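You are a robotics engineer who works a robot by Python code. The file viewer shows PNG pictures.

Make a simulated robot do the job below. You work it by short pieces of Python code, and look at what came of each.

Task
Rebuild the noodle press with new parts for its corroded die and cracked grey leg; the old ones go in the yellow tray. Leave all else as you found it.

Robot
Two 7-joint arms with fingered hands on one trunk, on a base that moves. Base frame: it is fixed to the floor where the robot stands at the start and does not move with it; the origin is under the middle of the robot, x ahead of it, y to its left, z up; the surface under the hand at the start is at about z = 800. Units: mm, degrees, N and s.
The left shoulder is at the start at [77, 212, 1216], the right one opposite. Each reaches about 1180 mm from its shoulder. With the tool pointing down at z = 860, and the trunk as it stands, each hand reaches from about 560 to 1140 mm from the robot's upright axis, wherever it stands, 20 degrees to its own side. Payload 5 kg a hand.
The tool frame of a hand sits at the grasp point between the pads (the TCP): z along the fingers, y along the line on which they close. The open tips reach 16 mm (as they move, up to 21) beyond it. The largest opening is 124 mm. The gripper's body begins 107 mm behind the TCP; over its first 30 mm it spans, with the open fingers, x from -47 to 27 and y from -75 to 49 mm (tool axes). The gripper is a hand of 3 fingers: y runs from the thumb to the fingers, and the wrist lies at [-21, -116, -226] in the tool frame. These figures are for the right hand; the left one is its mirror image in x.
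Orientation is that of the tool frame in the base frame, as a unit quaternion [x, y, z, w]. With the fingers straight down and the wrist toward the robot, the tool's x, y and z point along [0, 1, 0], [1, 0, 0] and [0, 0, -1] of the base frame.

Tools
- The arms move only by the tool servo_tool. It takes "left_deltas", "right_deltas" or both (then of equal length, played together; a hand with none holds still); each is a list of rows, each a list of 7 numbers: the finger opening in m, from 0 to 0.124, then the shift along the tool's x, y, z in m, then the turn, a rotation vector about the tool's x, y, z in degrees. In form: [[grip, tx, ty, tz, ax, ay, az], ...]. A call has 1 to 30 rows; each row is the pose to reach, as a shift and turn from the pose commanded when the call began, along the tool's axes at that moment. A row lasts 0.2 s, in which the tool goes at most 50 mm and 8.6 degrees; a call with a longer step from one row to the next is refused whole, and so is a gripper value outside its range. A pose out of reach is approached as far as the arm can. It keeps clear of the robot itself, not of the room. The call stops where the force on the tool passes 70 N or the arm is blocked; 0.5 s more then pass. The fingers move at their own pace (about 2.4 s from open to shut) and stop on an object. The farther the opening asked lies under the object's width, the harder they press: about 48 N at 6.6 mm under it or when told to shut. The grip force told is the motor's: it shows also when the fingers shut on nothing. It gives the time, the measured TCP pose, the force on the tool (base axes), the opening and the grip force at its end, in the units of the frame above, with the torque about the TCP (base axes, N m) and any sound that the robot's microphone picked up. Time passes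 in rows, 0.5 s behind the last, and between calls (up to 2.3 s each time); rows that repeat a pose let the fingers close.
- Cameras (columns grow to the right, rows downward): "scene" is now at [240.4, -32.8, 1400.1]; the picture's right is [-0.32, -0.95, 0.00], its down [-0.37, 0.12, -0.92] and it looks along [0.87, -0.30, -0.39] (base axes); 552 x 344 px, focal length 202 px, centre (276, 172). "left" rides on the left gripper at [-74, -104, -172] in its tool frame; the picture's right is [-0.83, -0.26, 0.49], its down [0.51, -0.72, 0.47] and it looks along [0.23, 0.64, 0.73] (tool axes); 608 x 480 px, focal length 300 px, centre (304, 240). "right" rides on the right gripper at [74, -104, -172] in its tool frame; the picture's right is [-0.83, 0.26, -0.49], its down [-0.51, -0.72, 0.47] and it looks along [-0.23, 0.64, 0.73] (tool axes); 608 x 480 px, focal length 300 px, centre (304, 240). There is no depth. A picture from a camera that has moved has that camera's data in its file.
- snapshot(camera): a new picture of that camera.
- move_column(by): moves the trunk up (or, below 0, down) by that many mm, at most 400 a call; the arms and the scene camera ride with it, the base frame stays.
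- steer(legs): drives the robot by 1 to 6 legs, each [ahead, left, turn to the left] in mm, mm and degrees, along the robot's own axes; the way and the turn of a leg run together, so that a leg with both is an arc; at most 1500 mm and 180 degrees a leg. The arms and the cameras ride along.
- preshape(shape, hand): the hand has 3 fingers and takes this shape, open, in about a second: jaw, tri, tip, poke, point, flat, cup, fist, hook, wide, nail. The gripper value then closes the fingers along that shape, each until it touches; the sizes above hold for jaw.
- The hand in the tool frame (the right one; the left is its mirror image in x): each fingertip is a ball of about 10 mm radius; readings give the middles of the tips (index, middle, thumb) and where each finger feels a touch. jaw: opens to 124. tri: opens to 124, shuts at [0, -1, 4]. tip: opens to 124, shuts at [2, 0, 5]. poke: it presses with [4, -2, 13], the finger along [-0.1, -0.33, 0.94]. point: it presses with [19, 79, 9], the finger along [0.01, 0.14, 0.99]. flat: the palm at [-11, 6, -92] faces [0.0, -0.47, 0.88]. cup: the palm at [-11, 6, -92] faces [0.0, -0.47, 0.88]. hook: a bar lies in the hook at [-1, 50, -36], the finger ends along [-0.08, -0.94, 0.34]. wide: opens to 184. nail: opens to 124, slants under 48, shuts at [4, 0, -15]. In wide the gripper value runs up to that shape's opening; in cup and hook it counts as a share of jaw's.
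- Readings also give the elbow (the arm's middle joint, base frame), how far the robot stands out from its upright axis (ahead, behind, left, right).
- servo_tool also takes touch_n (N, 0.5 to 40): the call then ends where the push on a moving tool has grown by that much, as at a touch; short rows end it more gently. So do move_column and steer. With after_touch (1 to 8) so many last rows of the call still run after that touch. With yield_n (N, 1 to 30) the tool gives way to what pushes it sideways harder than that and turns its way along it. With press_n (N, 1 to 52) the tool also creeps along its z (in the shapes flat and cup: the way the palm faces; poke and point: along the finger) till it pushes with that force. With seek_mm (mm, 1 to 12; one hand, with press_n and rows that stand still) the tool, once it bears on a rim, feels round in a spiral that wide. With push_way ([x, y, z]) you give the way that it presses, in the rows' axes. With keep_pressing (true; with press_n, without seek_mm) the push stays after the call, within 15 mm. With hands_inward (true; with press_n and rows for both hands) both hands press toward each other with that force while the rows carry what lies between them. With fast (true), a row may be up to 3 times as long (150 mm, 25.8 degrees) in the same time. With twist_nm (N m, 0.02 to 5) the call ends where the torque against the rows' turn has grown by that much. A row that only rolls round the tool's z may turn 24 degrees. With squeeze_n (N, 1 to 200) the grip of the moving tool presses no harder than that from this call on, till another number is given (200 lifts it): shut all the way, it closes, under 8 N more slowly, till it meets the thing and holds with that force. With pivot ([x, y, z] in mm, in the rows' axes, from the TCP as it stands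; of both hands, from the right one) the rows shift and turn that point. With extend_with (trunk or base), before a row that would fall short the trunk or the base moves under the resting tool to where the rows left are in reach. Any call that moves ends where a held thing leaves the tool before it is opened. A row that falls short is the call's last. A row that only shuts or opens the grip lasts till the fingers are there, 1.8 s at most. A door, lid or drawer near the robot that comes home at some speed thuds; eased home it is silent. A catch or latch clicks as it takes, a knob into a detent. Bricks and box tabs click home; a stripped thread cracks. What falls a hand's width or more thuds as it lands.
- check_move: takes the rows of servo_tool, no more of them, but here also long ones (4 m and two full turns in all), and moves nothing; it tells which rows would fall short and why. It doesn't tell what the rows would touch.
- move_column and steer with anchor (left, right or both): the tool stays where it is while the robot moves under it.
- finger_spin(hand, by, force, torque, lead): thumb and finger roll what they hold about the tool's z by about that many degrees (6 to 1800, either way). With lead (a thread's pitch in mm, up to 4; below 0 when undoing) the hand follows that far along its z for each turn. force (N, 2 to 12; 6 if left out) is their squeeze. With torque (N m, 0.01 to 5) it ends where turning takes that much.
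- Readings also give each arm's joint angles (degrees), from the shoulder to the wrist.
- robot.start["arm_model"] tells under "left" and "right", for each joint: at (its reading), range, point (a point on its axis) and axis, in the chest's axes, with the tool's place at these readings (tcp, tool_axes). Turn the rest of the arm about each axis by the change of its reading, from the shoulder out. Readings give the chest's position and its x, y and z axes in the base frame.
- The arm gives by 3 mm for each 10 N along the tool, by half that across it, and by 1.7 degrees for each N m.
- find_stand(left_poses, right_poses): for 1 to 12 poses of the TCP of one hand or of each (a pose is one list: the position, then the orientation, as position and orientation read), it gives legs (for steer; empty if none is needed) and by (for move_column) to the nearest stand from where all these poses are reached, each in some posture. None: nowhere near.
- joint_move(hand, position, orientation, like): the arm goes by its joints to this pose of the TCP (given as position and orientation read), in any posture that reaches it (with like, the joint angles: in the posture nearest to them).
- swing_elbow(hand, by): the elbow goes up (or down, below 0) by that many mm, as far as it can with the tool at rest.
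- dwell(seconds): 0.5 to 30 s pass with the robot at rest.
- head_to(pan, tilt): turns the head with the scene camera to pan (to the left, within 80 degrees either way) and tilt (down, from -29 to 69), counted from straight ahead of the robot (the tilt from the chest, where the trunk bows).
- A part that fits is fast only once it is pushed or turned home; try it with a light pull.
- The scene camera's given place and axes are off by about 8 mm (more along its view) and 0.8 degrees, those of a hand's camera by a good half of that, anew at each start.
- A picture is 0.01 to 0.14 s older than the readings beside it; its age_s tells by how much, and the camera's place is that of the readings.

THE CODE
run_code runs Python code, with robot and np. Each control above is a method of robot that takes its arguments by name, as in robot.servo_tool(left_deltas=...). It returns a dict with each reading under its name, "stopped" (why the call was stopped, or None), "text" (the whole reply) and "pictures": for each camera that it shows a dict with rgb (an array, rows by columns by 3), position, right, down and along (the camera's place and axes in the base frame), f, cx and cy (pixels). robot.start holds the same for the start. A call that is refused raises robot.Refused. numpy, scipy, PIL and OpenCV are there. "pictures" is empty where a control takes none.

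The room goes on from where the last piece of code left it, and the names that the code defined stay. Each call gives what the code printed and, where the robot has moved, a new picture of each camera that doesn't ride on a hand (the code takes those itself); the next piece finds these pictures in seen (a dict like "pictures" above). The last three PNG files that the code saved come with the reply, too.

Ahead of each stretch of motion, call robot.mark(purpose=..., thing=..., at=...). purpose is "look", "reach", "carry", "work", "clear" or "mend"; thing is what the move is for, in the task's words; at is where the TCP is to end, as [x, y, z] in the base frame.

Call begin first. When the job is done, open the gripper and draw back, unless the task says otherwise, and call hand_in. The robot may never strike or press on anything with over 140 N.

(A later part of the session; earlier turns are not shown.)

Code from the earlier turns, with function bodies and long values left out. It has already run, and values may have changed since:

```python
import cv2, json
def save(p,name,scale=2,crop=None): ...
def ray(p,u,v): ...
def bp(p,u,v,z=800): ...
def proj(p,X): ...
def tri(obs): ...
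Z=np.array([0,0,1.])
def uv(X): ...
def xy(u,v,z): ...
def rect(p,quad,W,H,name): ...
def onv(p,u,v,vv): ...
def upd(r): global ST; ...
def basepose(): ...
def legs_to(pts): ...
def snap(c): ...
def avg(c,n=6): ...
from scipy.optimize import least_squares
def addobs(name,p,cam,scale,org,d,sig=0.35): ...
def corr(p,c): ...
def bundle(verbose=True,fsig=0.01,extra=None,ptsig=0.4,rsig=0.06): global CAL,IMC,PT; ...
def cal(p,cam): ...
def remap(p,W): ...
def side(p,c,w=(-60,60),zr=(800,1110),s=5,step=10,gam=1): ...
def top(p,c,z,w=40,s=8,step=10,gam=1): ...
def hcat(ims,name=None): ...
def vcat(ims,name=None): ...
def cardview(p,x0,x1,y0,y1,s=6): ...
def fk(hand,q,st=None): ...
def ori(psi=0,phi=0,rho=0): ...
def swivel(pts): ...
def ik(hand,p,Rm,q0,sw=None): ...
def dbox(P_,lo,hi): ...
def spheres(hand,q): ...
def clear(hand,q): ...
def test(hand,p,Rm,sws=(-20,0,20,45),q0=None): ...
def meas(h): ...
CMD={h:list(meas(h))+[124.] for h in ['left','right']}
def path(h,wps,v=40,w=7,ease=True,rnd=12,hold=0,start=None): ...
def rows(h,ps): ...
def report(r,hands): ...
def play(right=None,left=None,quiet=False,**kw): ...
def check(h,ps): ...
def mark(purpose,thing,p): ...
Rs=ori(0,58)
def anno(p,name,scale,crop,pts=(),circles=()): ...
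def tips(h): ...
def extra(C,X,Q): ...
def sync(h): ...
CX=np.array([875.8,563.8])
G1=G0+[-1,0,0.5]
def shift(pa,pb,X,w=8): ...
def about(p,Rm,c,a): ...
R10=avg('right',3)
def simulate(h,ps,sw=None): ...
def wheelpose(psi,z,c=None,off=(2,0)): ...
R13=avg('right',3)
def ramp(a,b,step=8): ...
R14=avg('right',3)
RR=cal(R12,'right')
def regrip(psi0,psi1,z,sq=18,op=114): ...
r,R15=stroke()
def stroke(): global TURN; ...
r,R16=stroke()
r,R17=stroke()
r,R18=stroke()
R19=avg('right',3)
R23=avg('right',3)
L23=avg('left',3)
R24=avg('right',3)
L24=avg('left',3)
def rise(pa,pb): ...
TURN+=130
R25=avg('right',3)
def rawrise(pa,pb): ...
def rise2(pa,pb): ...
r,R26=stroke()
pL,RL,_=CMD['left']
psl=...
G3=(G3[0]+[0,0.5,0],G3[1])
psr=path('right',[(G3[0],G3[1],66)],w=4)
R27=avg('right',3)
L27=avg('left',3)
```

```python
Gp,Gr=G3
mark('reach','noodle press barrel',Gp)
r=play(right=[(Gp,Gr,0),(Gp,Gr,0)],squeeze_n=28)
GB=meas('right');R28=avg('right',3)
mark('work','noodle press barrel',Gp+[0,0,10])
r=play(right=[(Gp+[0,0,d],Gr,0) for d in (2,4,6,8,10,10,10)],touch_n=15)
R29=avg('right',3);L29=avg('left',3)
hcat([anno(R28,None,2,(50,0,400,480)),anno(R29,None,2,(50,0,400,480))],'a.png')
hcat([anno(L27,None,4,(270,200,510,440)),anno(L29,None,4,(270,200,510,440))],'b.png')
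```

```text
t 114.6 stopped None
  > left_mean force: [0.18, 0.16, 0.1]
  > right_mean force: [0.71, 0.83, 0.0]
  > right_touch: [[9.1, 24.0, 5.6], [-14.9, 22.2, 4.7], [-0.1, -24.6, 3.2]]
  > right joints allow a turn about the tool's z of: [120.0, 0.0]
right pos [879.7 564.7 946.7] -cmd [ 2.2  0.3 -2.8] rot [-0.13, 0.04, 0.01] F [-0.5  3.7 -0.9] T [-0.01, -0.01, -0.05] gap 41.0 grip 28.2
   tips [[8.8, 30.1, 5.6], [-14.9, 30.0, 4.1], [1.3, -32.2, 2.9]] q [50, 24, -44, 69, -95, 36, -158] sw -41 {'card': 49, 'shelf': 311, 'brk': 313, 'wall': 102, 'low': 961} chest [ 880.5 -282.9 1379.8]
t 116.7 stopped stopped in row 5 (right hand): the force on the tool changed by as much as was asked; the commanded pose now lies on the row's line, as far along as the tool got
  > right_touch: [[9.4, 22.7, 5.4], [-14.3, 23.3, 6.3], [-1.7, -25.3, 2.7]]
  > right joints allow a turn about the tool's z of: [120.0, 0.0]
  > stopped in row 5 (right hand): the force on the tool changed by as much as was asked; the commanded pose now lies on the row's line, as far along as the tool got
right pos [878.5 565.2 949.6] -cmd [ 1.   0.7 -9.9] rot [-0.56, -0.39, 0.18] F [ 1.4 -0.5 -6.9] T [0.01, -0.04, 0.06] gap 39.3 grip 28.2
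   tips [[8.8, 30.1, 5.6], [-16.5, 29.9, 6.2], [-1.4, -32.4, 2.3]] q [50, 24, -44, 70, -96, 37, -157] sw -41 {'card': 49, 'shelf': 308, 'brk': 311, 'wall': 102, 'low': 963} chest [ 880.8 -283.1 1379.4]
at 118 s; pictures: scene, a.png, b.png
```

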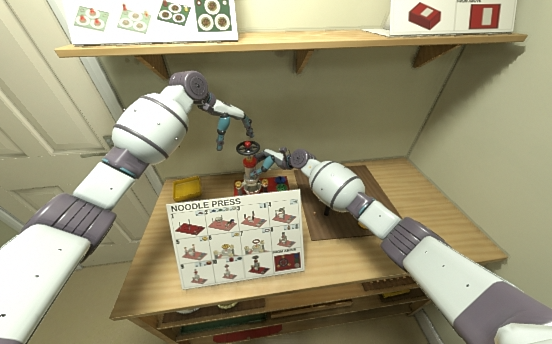

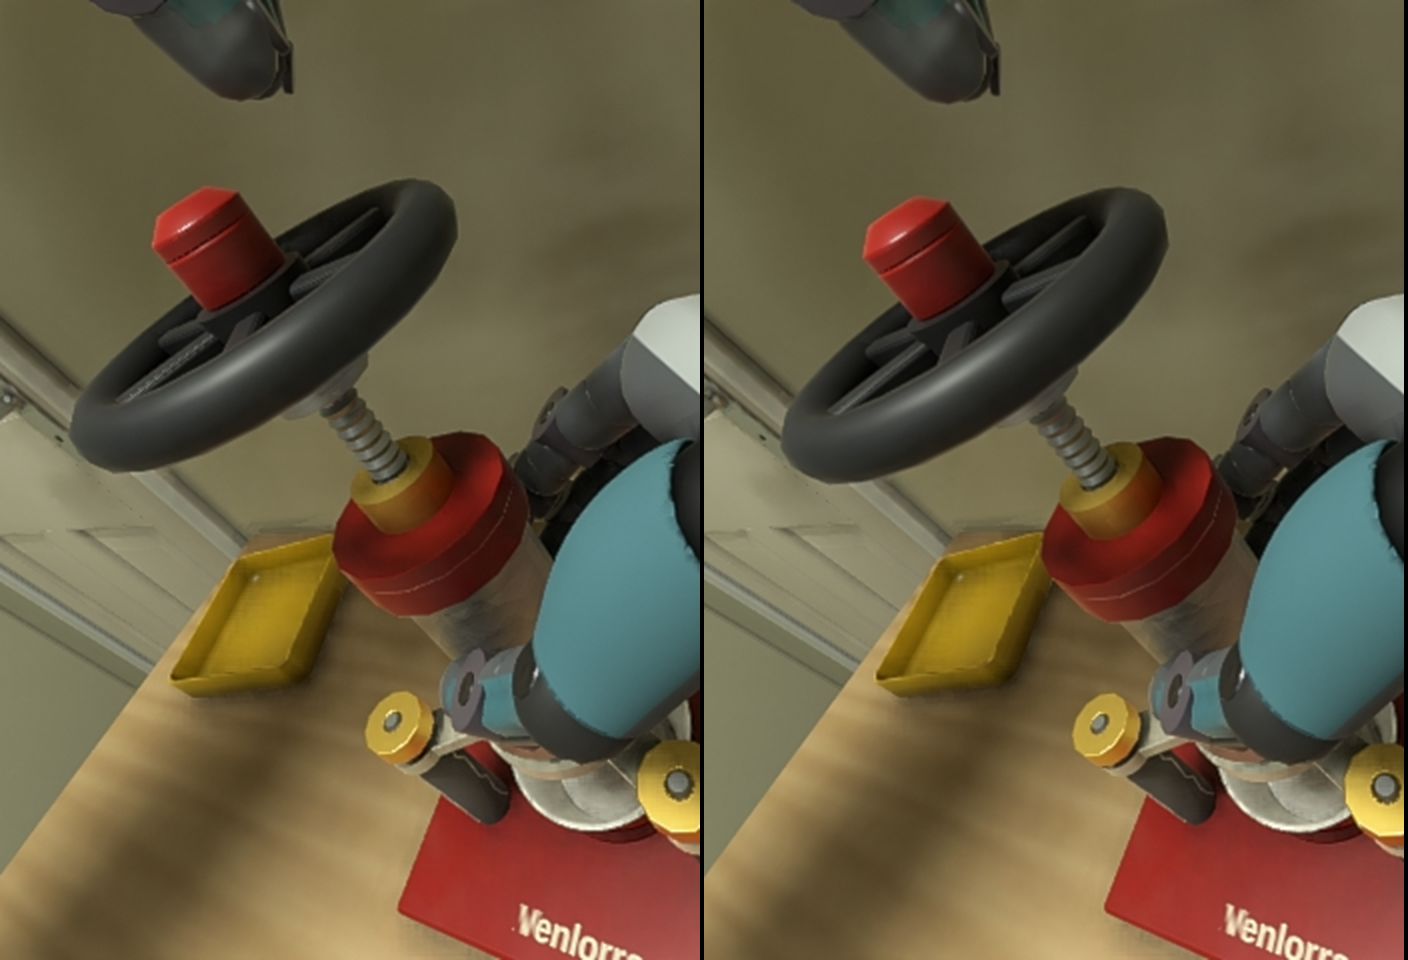

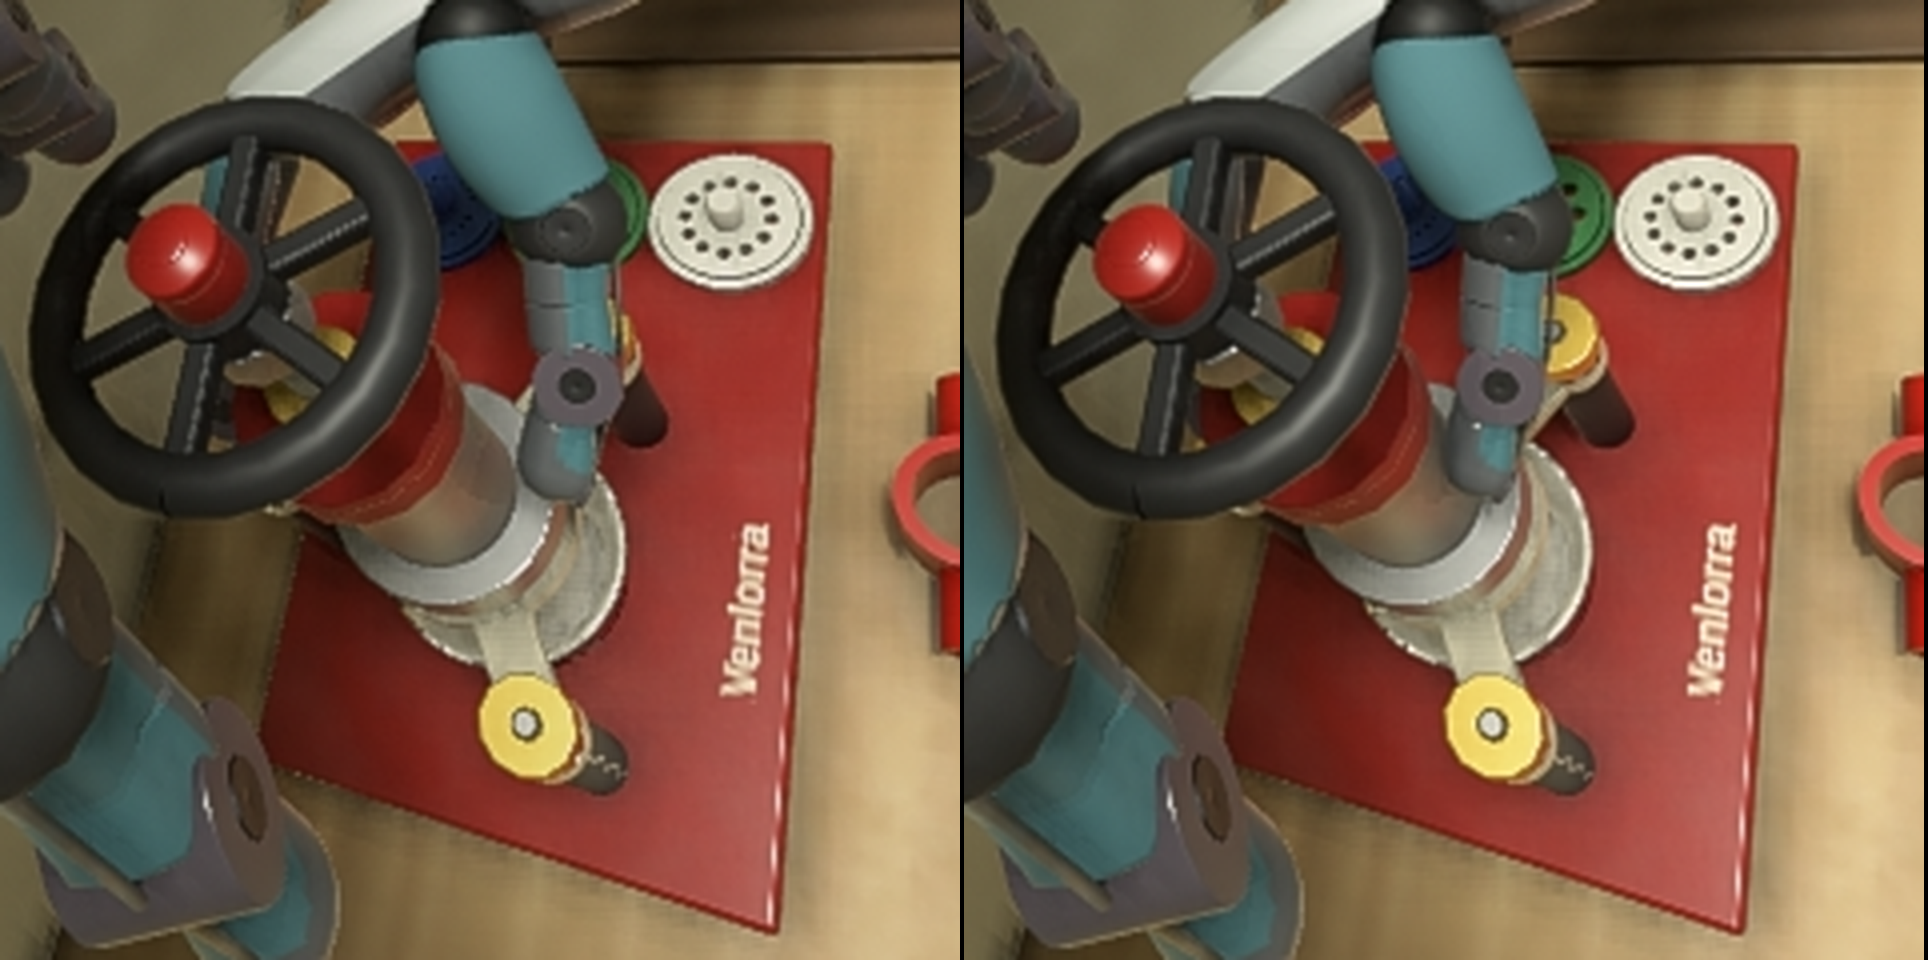

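```python
def match(pa,pb,X,w=10,srch=8,norm=False):
    a=proj(pa,xy(*X));b=proj(pb,xy(*X));s=8
    def patch(p,c,w):
        g=np.arange(-w,w,1/s);im=p['rgb'].astype(np.float32)
        if norm: im=im/(im.sum(2,keepdims=True)+30)
        return cv2.remap(im,(c[0]-.5+g[None,:]+0*g[:,None]).astype(np.float32),(c[1]-.5+g[:,None]+0*g[None,:]).astype(np.float32),cv2.INTER_CUBIC)
    m=cv2.matchTemplate(patch(pb,b,w+srch),patch(pa,a,w),cv2.TM_CCOEFF_NORMED);_,mx,_,l=cv2.minMaxLoc(m)
    return b+np.array(l)/s-srch,mx
def refit(p,obs,ts=1.0,rs=0.15,sig=0.25):
    f=lambda c:np.r_[np.concatenate([(proj(corr(p,c),xy(*X))-m)/sig for X,m in obs]),c[:3]/ts,c[3:]/rs]
    s=least_squares(f,np.zeros(6),loss='soft_l1');return corr(p,s.x),s.x,s.fun[:-6].reshape(-1,2)*sig
def relrise(pa,pb,stat,mov):
    obs=[]
    for X in stat:
        m,q=match(pa,pb,X)
        if q>.8:obs.append((X,m))
    pb2,c,res=refit(pb,obs);out=[]
    for X,w in mov:
        m,q=match(pa,pb2,X,w,norm=True);b=proj(pb2,xy(*X));up=proj(pb2,xy(*X)+Z)-b;out.append((round(float((m-b)@up/(up@up)),2),round(q,2)))
    return out,len(obs),np.abs(res).max().round(2)
statL=[PT['nFL'],PT['b2'],PT['b3'],PT['white'],(860,490,810),(880,435,820),PT['leg']]
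print('662->922',relrise(cal(L23,'left'),cal(L27,'left'),statL,[((852,548,985),10),((845,548,908),9)]))
print('662->922',relrise(cal(L24,'left'),cal(L29,'left'),statL,[((852,548,985),10),((845,548,908),9)]))
statR=[PT['nFL'],PT['b2'],(625,560,825),(490,565,825),(500,680,825),(820,532,815),PT['nFR']]
for nm,p in [(56,R13),(130,R14),(260,R15),(390,R16),(520,R17),(650,R18),(650,R19),(650,R23),(780,R25),(910,R26),(910,R27),(910,R29)]:
    print(nm,relrise(RR,cal(p,'right'),statR,[((CX[0]+8,CX[1]-4,1004),22)]))
```

```text
662->922 ([(2.03, 0.99), (0.5, 0.98)], 7, np.float64(0.25))
662->922 ([(1.04, 0.99), (0.51, 0.99)], 7, np.float64(0.25))
56 ([(0.39, 0.96)], 6, np.float64(0.67))
130 ([(0.53, 0.99)], 5, np.float64(1.6))
260 ([(1.29, 0.98)], 5, np.float64(0.55))
390 ([(2.22, 0.97)], 5, np.float64(0.64))
520 ([(3.1, 0.94)], 5, np.float64(0.56))
650 ([(3.75, 0.98)], 6, np.float64(0.63))
650 ([(3.53, 0.98)], 6, np.float64(0.88))
650 ([(3.44, 0.99)], 6, np.float64(0.32))
780 ([(4.46, 0.99)], 5, np.float64(1.88))
910 ([(5.14, 0.99)], 5, np.float64(0.92))
910 ([(5.41, 0.98)], 7, np.float64(8.02))
910 ([(5.47, 0.98)], 6, np.float64(6.74))
at 118 s; pictures: none, as the robot has not moved
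```

```python
pm,_=meas('right');CMD['right'][0]=np.array([Gp[0],Gp[1],pm[2]+2.0])
P0,P1=-100,50
z=1067+TURN/360*2.1+1.0;pw,Rw=wheelpose(P0,z)
ps=path('left',[(pw+[0,0,36],ori(-85),124),(pw,Rw,118,15)],w=8,v=25,rnd=8)
pr2=CMD['right'][0]-[0,0,2.5]
simulate('left',ps[::2])
mark('reach','noodle press wheel',pw)
r=play(left=ps,right=[(pr2,Gr,0),(pr2,Gr,70)],squeeze_n=18,quiet=True)
r=play(left=[(pw,Rw,0)]+[(pw-[0,0,d],Rw,0) for d in (2,4,6,6,3,1.5)],squeeze_n=20)
z-=1.5;R30=avg('right',3)
mark('work','noodle press barrel',wheelpose(P1,z)[0])
r=play(left=[wheelpose(a,z+(a-P0)/360*2.0)+(0,) for a in ramp(P0,P1,8.4)],twist_nm=0.35)
TURN+=P1-P0;R31=avg('right',3)
statR=[PT['nFL'],PT['b2'],(625,560,825),(490,565,825),(820,532,815),(860,525,850)]
MOV=[((CX[0]+8,CX[1]-4,1009),22)]
print(TURN,relrise(cal(R30,'right'),cal(R31,'right'),statR,MOV))
hcat([anno(R30,None,3,(50,60,400,480)),anno(R31,None,3,(50,60,400,480))],'a.png')
```

```text
left n 4 worst {'card': 106, 'shelf': 36, 'brk': 101, 'wall': 62, 'low': 1120} ikerr 0.0 qend [ 77.  11. -47.  48.  84. -90. -70.]
t 122.2 stopped None
  > left_touch: [[-9.0, 50.3, -2.3], [11.4, 51.5, 5.9], [-1.2, -47.7, 3.7]]
  > left joints allow a turn about the tool's z of: [20.0, -160.0]
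  > heard: snap
left pos [ 873.3  563.9 1075.4] -cmd [-2.2  2.   3.5] rot [0.37, 0.58, 0.11] F [-3.8  0.3 -0.1] T [0.09, 0.14, 0.04] gap 97.6 grip 20.5
   tips [[-7.9, 58.2, 7.1], [15.6, 57.8, 4.9], [0.3, -55.6, 3.9]] q [77, 9, -45, 46, 81, -92, -72] sw -45 {'card': 105, 'shelf': 68, 'brk': 124, 'wall': 59, 'low': 1138} chest [ 879.5 -284.2 1379.8]
t 126.3 stopped None
  > left_touch: [[-8.5, 50.5, -2.0], [12.4, 52.2, 5.4], [-0.2, -46.9, 4.4]]
  > left joints allow a turn about the tool's z of: [170.0, -10.0]
left pos [ 878.1  564.3 1075.8] -cmd [ 1.  -1.1  3.1] rot [-0.01, -0.16, -0.31] F [ 1.  -3.  -0.1] T [-0.11, -0.09, -0.03] gap 98.4 grip 19.6
   tips [[-7.9, 58.2, 6.3], [15.6, 57.8, 4.9], [0.2, -55.0, 3.7]] q [68, 3, -47, 70, 6, -110, 81] sw -48 {'card': 64, 'shelf': 69, 'brk': 166, 'wall': 119, 'low': 1090} chest [ 882.  -284.2 1379. ]
1072 ([(0.29, 0.98)], 5, np.float64(3.35))
at 126 s; pictures: scene
```

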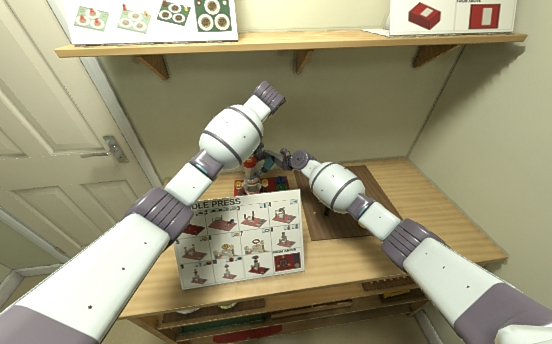

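```python
pa=cal(R30,'right');pb=cal(R31,'right')
def pick(p,u,v,z): return uv(bp(p,u,v,z))
statR=[PT['nFL'],PT['b2'],PT['nFR'],pick(pa,139,343,825),pick(pa,193,331,825),pick(pa,300,400,810),pick(pa,180,289,805)]
hcat([anno(pa,None,2.7,(50,60,400,480),[(X,0) for X in statR]),anno(pb,None,2.7,(50,60,400,480),[(X,0) for X in statR])],'a.png')
for X in statR:
    m,q=match(pa,pb,X);print(m-proj(pb,xy(*X)),round(q,2))
print(relrise(pa,pb,statR,MOV))
```

```text
[-2.5  1.1] 0.8
[-2.2  0.5] 0.94
[-4.2  1.4] 0.63
[-1.4  0.5] 0.99
[-0.9  1.5] 0.93
[-2.  1.] 0.96
[-1.1  0.5] 1.0
([(0.83, 0.98)], 5, np.float64(0.85))
at 126 s; pictures: a.png
```

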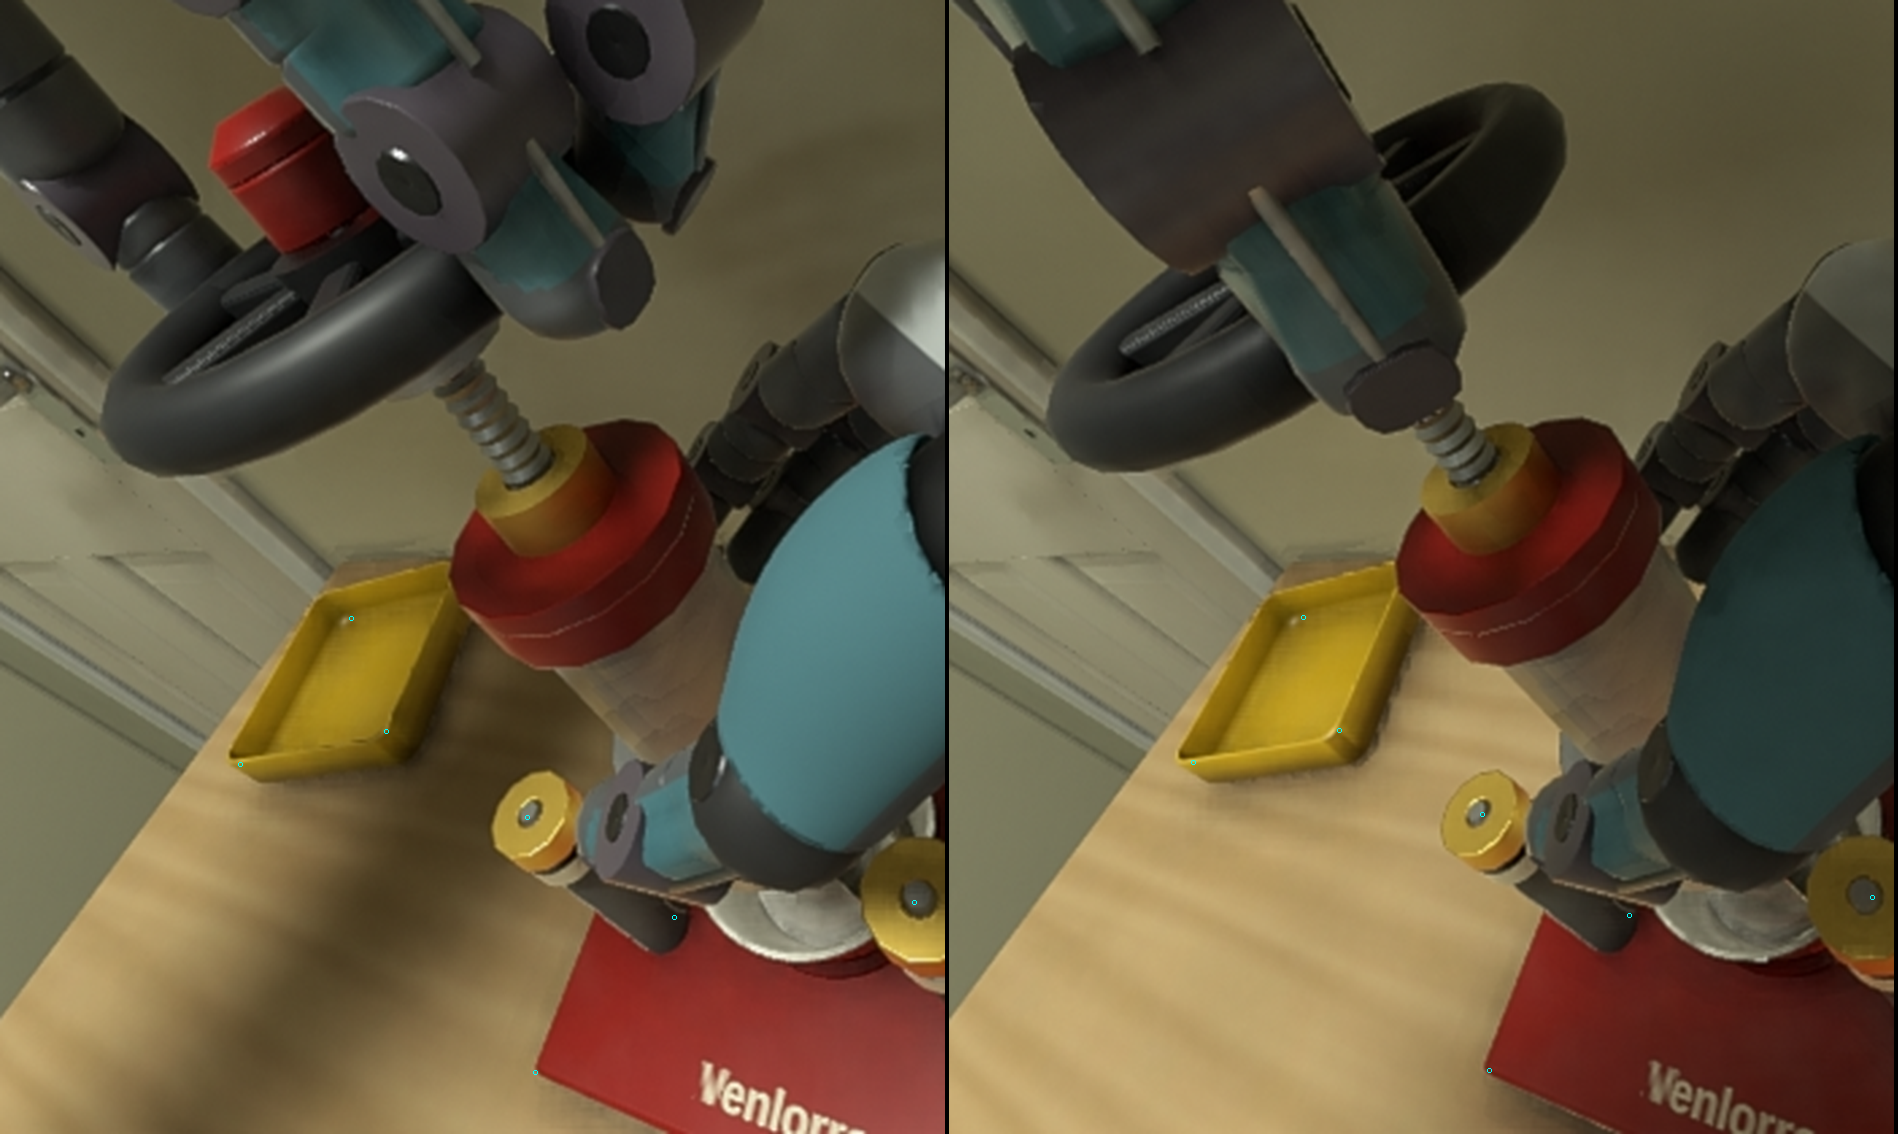

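```python
def stroke2():
    global TURN
    z=CMD['left'][0][2]
    mark('work','noodle press barrel',wheelpose(P1,z)[0])
    p,Rm,_=CMD['left'];ps=[(p,Rm,116)]+[(p,ori(a),116) for a in ramp(P1,P0,18)]
    p2,R2=wheelpose(P0,z);ps+=[(p2,R2,108),(p2,R2,0)]
    r=play(left=ps,squeeze_n=18,quiet=True)
    if r['stopped'] or 'heard' in r['text']: report(r,['left'])
    if r['stopped']: return r,None
    r=play(left=[wheelpose(a,z+(a-P0)/360*1.6)+(0,) for a in ramp(P0,P1,8.4)],twist_nm=0.35)
    TURN+=P1-P0;return r,avg('right',3)
def same(pa,pb):
    pb=dict(pb);pb.update({k:pa[k] for k in ('position','right','down','along')});return cal(pa,'right'),cal(pb,'right')
r,R32=stroke2()
pa,pb=same(R31,R32)
for X in statR:
    m,q=match(pa,pb,X);print(m-proj(pb,xy(*X)),round(q,2))
print(TURN,relrise(pa,pb,statR,MOV))
hcat([anno(pa,None,4,(150,170,380,440)),anno(pb,None,4,(150,170,380,440))],'a.png')
```

```text
t 135.5 stopped None
  > left_touch: [[-8.4, 50.6, 2.7], [11.9, 51.4, 5.0], [-0.4, -48.2, 3.0]]
  > left joints allow a turn about the tool's z of: [170.0, -10.0]
left pos [ 877.1  565.3 1076.5] -cmd [ 0.1 -0.   3.1] rot [0.32, -0.17, -0.06] F [ 0.6 -0.1  0.3] T [-0.09, -0.05, -0.02] gap 105.0 grip 17.9
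   tips [[-7.9, 57.1, 7.2], [15.6, 56.7, 5.3], [-0.1, -56.0, 5.5]] q [68, 4, -48, 70, 7, -110, 82] sw -47 {'card': 66, 'shelf': 68, 'brk': 166, 'wall': 119, 'low': 1094} chest [ 881.7 -284.4 1379.4]
[0.  0.1] 0.99
[0.  0.1] 1.0
[0.2 0.4] 0.94
[0. 0.] 1.0
[0. 0.] 1.0
[0. 0.] 1.0
[0. 0.] 1.0
1222 ([(-0.01, 0.97)], 7, np.float64(0.12))
at 135 s; pictures: scene, a.png
```

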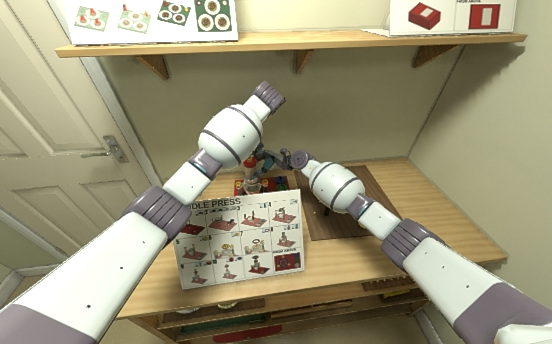

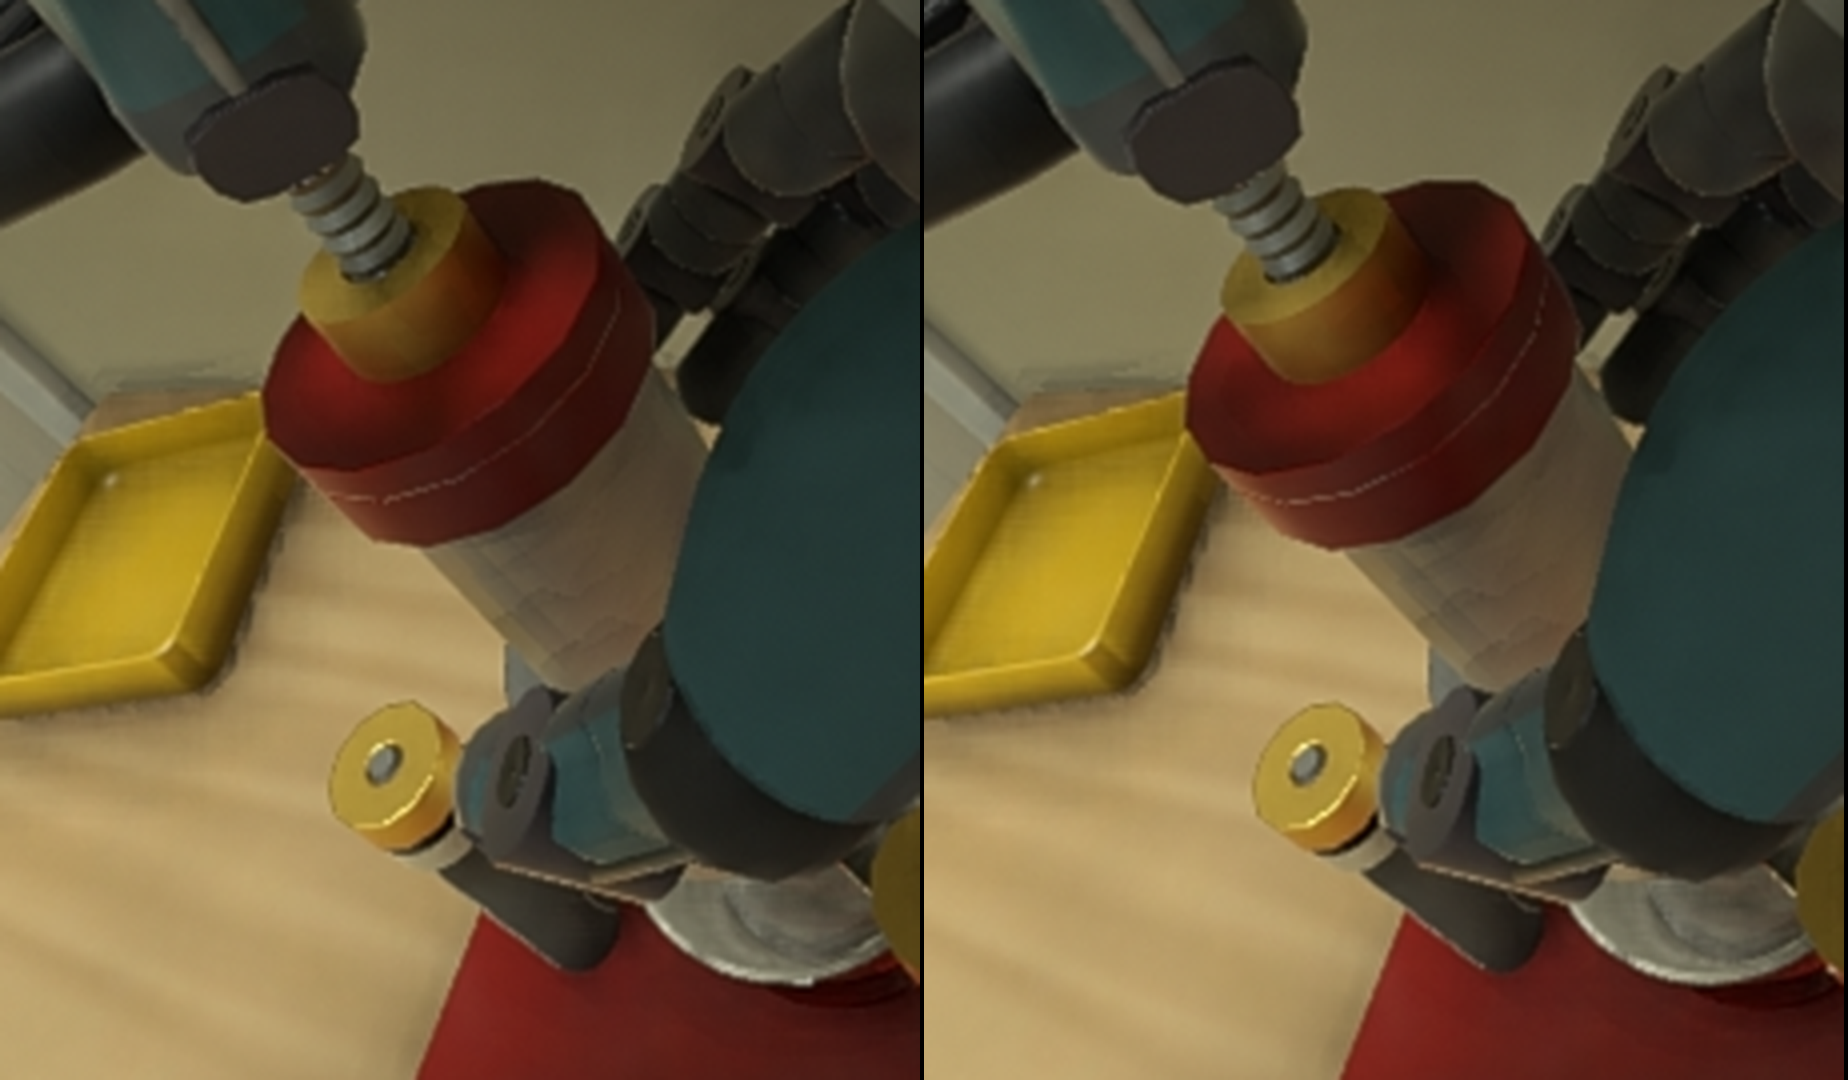

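```python
pr,Rr,_=CMD['right']
mark('reach','noodle press barrel',pr)
r=play(right=[(pr,Rr,0),(pr,Rr,0)],squeeze_n=28)
GB=meas('right');GBc=list(CMD['right']);R33=avg('right',3)
pL,RL,_=CMD['left']
psl=[(pL,RL,124)]+path('left',[(pL+[0,0,22],ori(35),124),(np.array([CX[0]-3,CX[1],1110.]),ori(10),124),(np.array([770,520,1108.]),ori(-15),124),(np.array([690,500,1060.]),ori(-25),110)],w=8,v=32)
simulate('left',psl[::2])
mark('clear','noodle press wheel',psl[-1][0])
r=play(left=psl)
L33=avg('left',3)
mark('work','noodle press barrel',pr+[0,0,12])
r=play(right=[(pr+[0,0,d],Rr,0) for d in (2,4,6,8,10,12,12,12)],touch_n=15)
R34=avg('right',3);L34=avg('left',3)
hcat([anno(R33,None,2,(50,0,400,480)),anno(R34,None,2,(50,0,400,480))],'a.png')
hcat([anno(L33,None,3,(300,30,608,380)),anno(L34,None,3,(300,30,608,380))],'b.png')
```

```text
t 137.2 stopped None
  > left_mean force: [-0.09, -0.38, -0.19]
  > left_touch: [[-7.8, 50.4, 1.7], [11.8, 51.2, 4.6], [-0.5, -48.6, 3.2]]
  > right_mean force: [0.11, 0.35, 0.02]
  > right_touch: [[8.0, 23.3, 4.3], [-14.7, 22.7, 5.1], [0.1, -24.3, 3.5]]
  > right joints allow a turn about the tool's z of: [120.0, 0.0]
right pos [879.  565.1 947.5] -cmd [ 1.5  0.6 -1.6] rot [0.19, 0.05, -0.16] F [-0.1  1.  -0.2] T [0.0, 0.03, 0.01] gap 40.6 grip 28.1
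   tips [[8.0, 30.2, 5.1], [-16.0, 29.8, 5.3], [0.1, -31.9, 4.7]] q [50, 24, -44, 69, -95, 36, -158] sw -41 {'card': 49, 'shelf': 312, 'brk': 315, 'wall': 103, 'low': 960} chest [ 881.6 -284.1 1379.3]
left n 12 worst {'card': 65, 'shelf': 48, 'brk': 140, 'wall': 112, 'low': 1034} ikerr 0.0 qend [ 52.  32. -30.  95.  46. -81.   6.]
t 147.1 stopped None
  > right_touch: [[8.0, 24.0, 5.1], [-15.0, 22.9, 5.5], [0.4, -24.8, 3.1]]
  > left joints allow a turn about the tool's z of: [170.0, -80.0]
left pos [ 690.   500.8 1064.1] -cmd [-0.   0.8  4.1] rot [0.09, 0.24, 0.13] F [-0.1  0.4  0. ] T [-0.01, -0.01, 0.03] gap 115.0 grip 5.0
   tips [[-8.0, 67.2, 5.7], [14.4, 65.1, 5.2], [0.1, -64.0, 4.9]] q [57, 37, -40, 95, 51, -76, 11] sw -38 {'card': 107, 'shelf': 112, 'brk': 148, 'wall': 173, 'low': 1075} chest [ 881.7 -284.3 1379.5]
t 149.3 stopped None
  > left_mean force: [-0.11, -0.15, -0.06]
  > right_mean force: [0.25, 0.06, -8.4]
  > right_touch: [[8.2, 24.1, 4.9], [-15.7, 23.2, 6.4], [-1.6, -24.9, 2.7]]
  > right joints allow a turn about the tool's z of: [120.0, 0.0]
right pos [878.4 564.6 961.6] -cmd [0.9 0.2 0.5] rot [0.15, -0.13, -0.1] F [ 0.3 -0.6 -8.3] T [0.02, -0.05, 0.03] gap 37.6 grip 28.3
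   tips [[8.0, 30.2, 5.1], [-17.2, 30.6, 4.7], [-0.5, -33.8, 3.0]] q [50, 25, -44, 71, -96, 36, -155] sw -41 {'card': 49, 'shelf': 299, 'brk': 306, 'wall': 104, 'low': 973} chest [ 881.6 -284.2 1379.2]
at 149 s; pictures: scene, a.png, b.png
```

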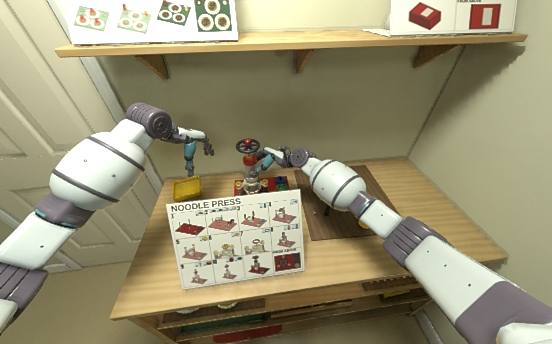

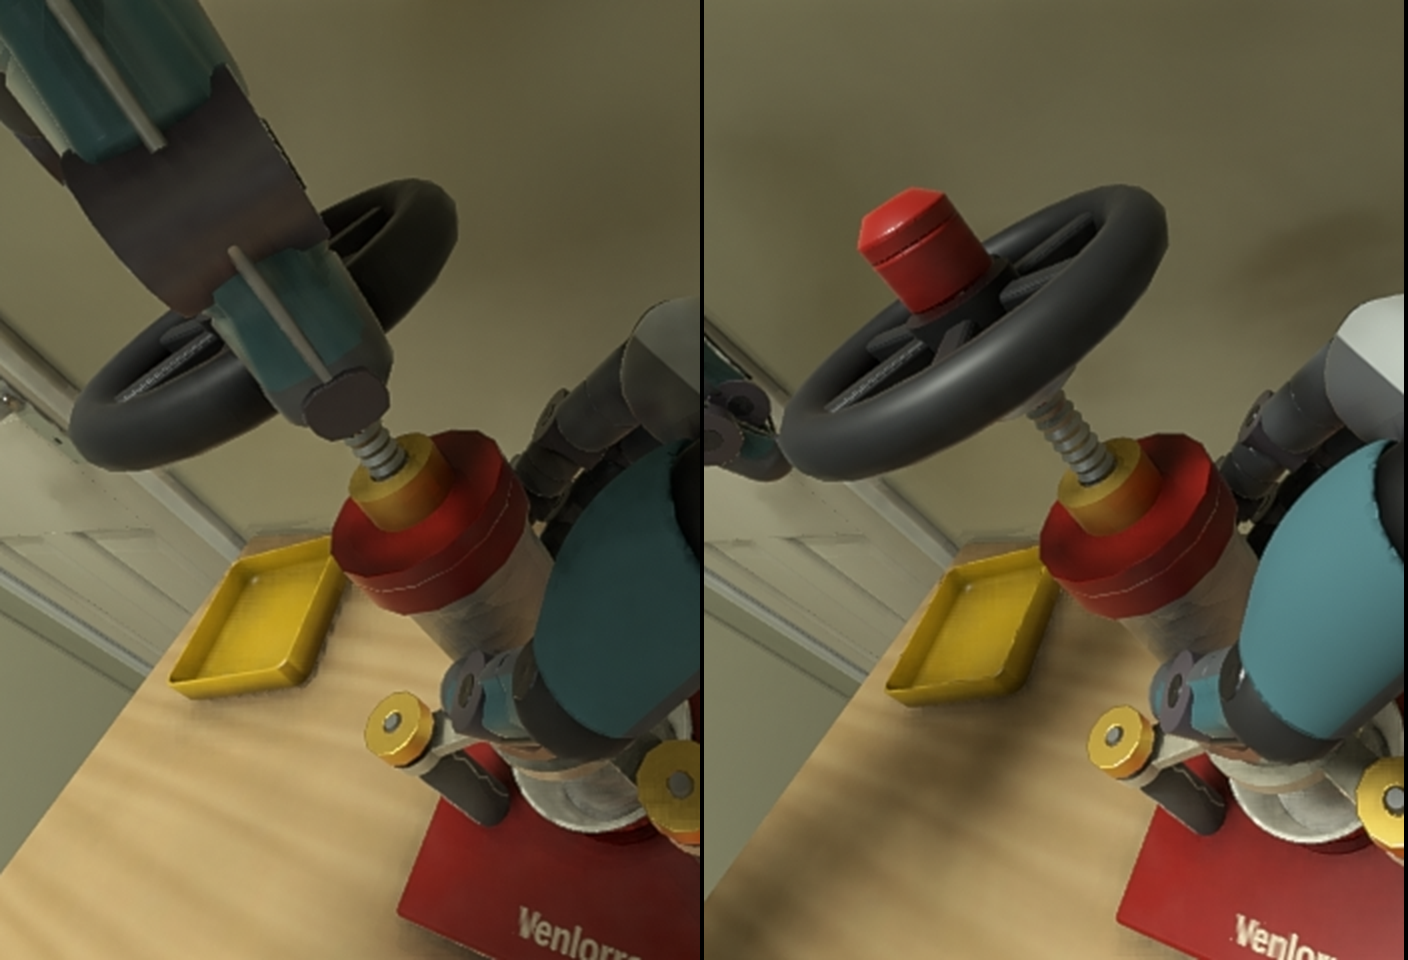

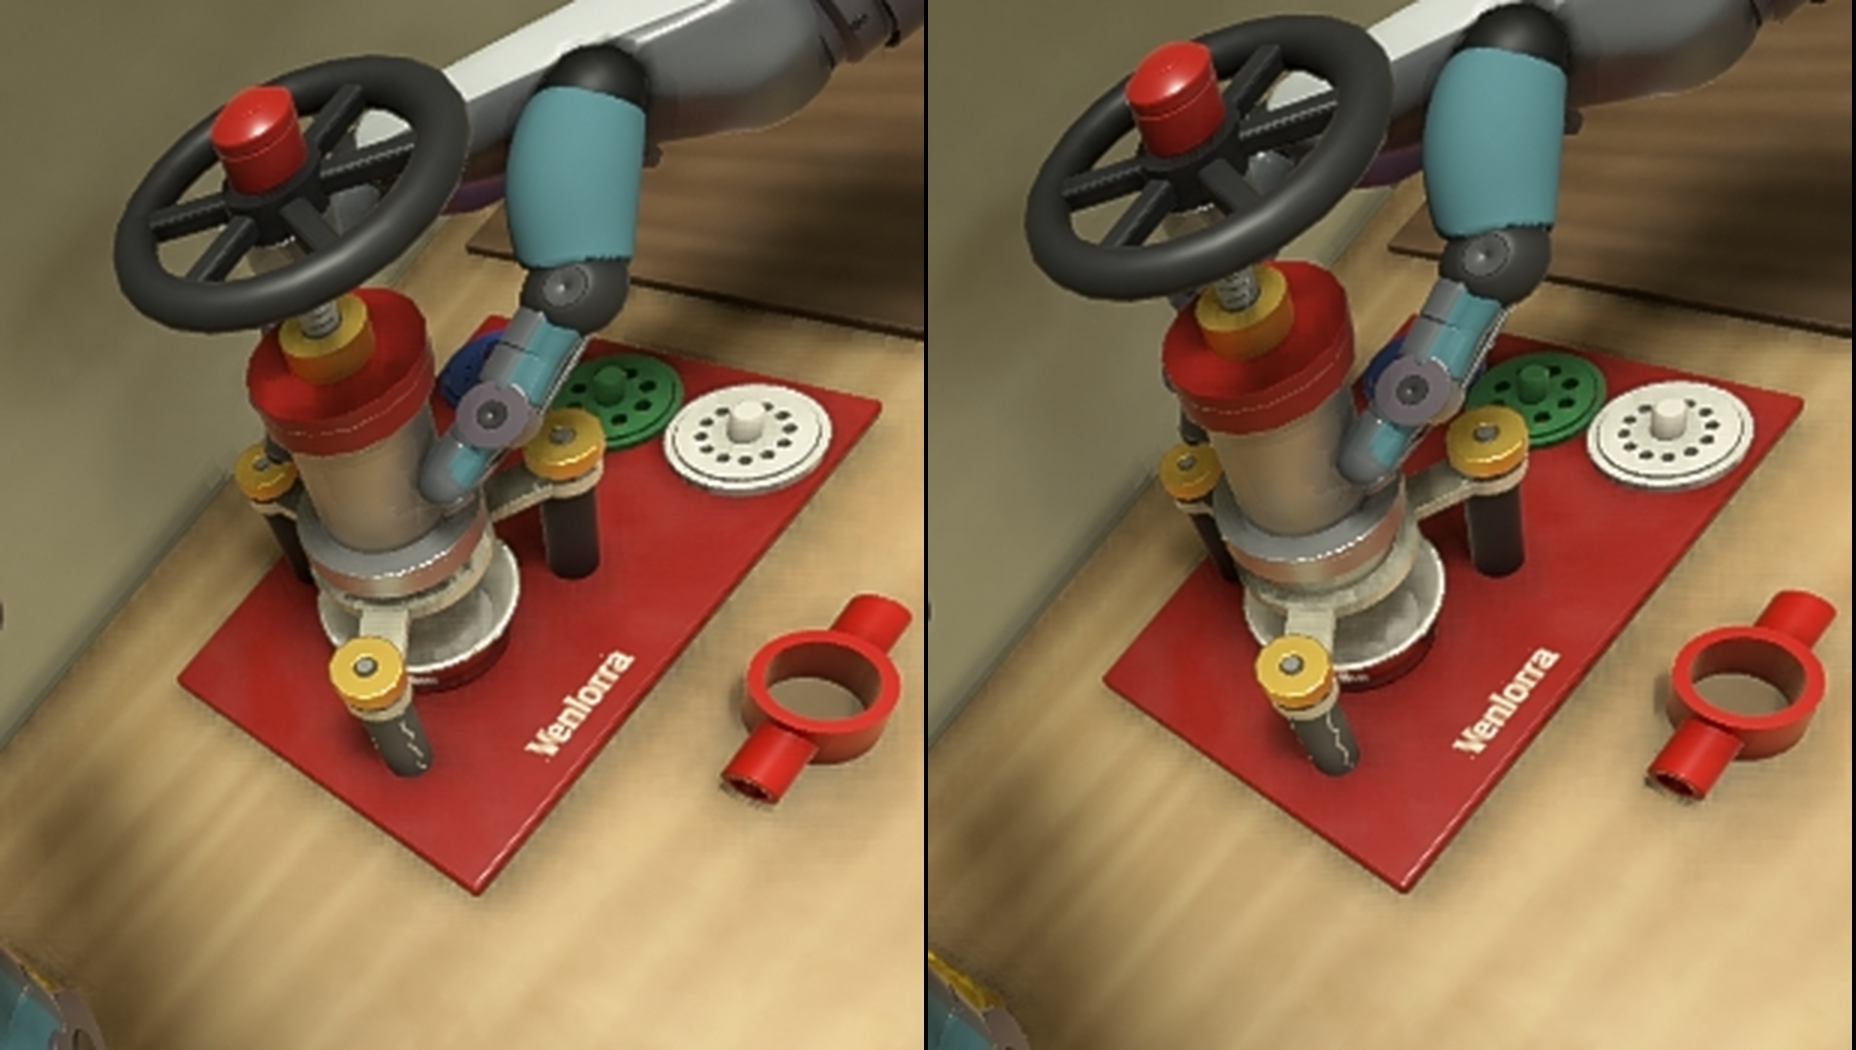

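```python
mark('carry','noodle press barrel',pr+[0,0,62])
r=play(right=path('right',[(pr+[0,0,62],Rr,0)],v=10,hold=2))
R35=avg('right',3);L35=avg('left',3)
hcat([anno(R35,None,2,(50,0,400,480)),anno(L35,None,4,(300,30,608,300))],'a.png')
```

```text
t 151.8 stopped None
  > left_mean force: [-0.02, 0.09, -0.03]
  > right_mean force: [0.06, -0.48, -8.14]
  > right_touch: [[8.9, 23.5, 5.4], [-15.7, 22.5, 5.8], [-0.6, -24.8, 3.4]]
  > right joints allow a turn about the tool's z of: [130.0, -10.0]
right pos [ 879.6  565.5 1010. ] -cmd [ 2.1  1.1 -1.1] rot [0.04, -0.11, -0.07] F [ 0.8  0.4 -9.1] T [0.02, -0.02, -0.04] gap 37.4 grip 28.6
   tips [[8.0, 30.2, 5.1], [-17.2, 30.6, 4.7], [-0.2, -33.5, 4.8]] q [53, 27, -45, 75, -99, 38, -148] sw -39 {'card': 59, 'shelf': 250, 'brk': 271, 'wall': 104, 'low': 1007} chest [ 881.8 -284.2 1379.2]
at 152 s; pictures: scene, a.png
```

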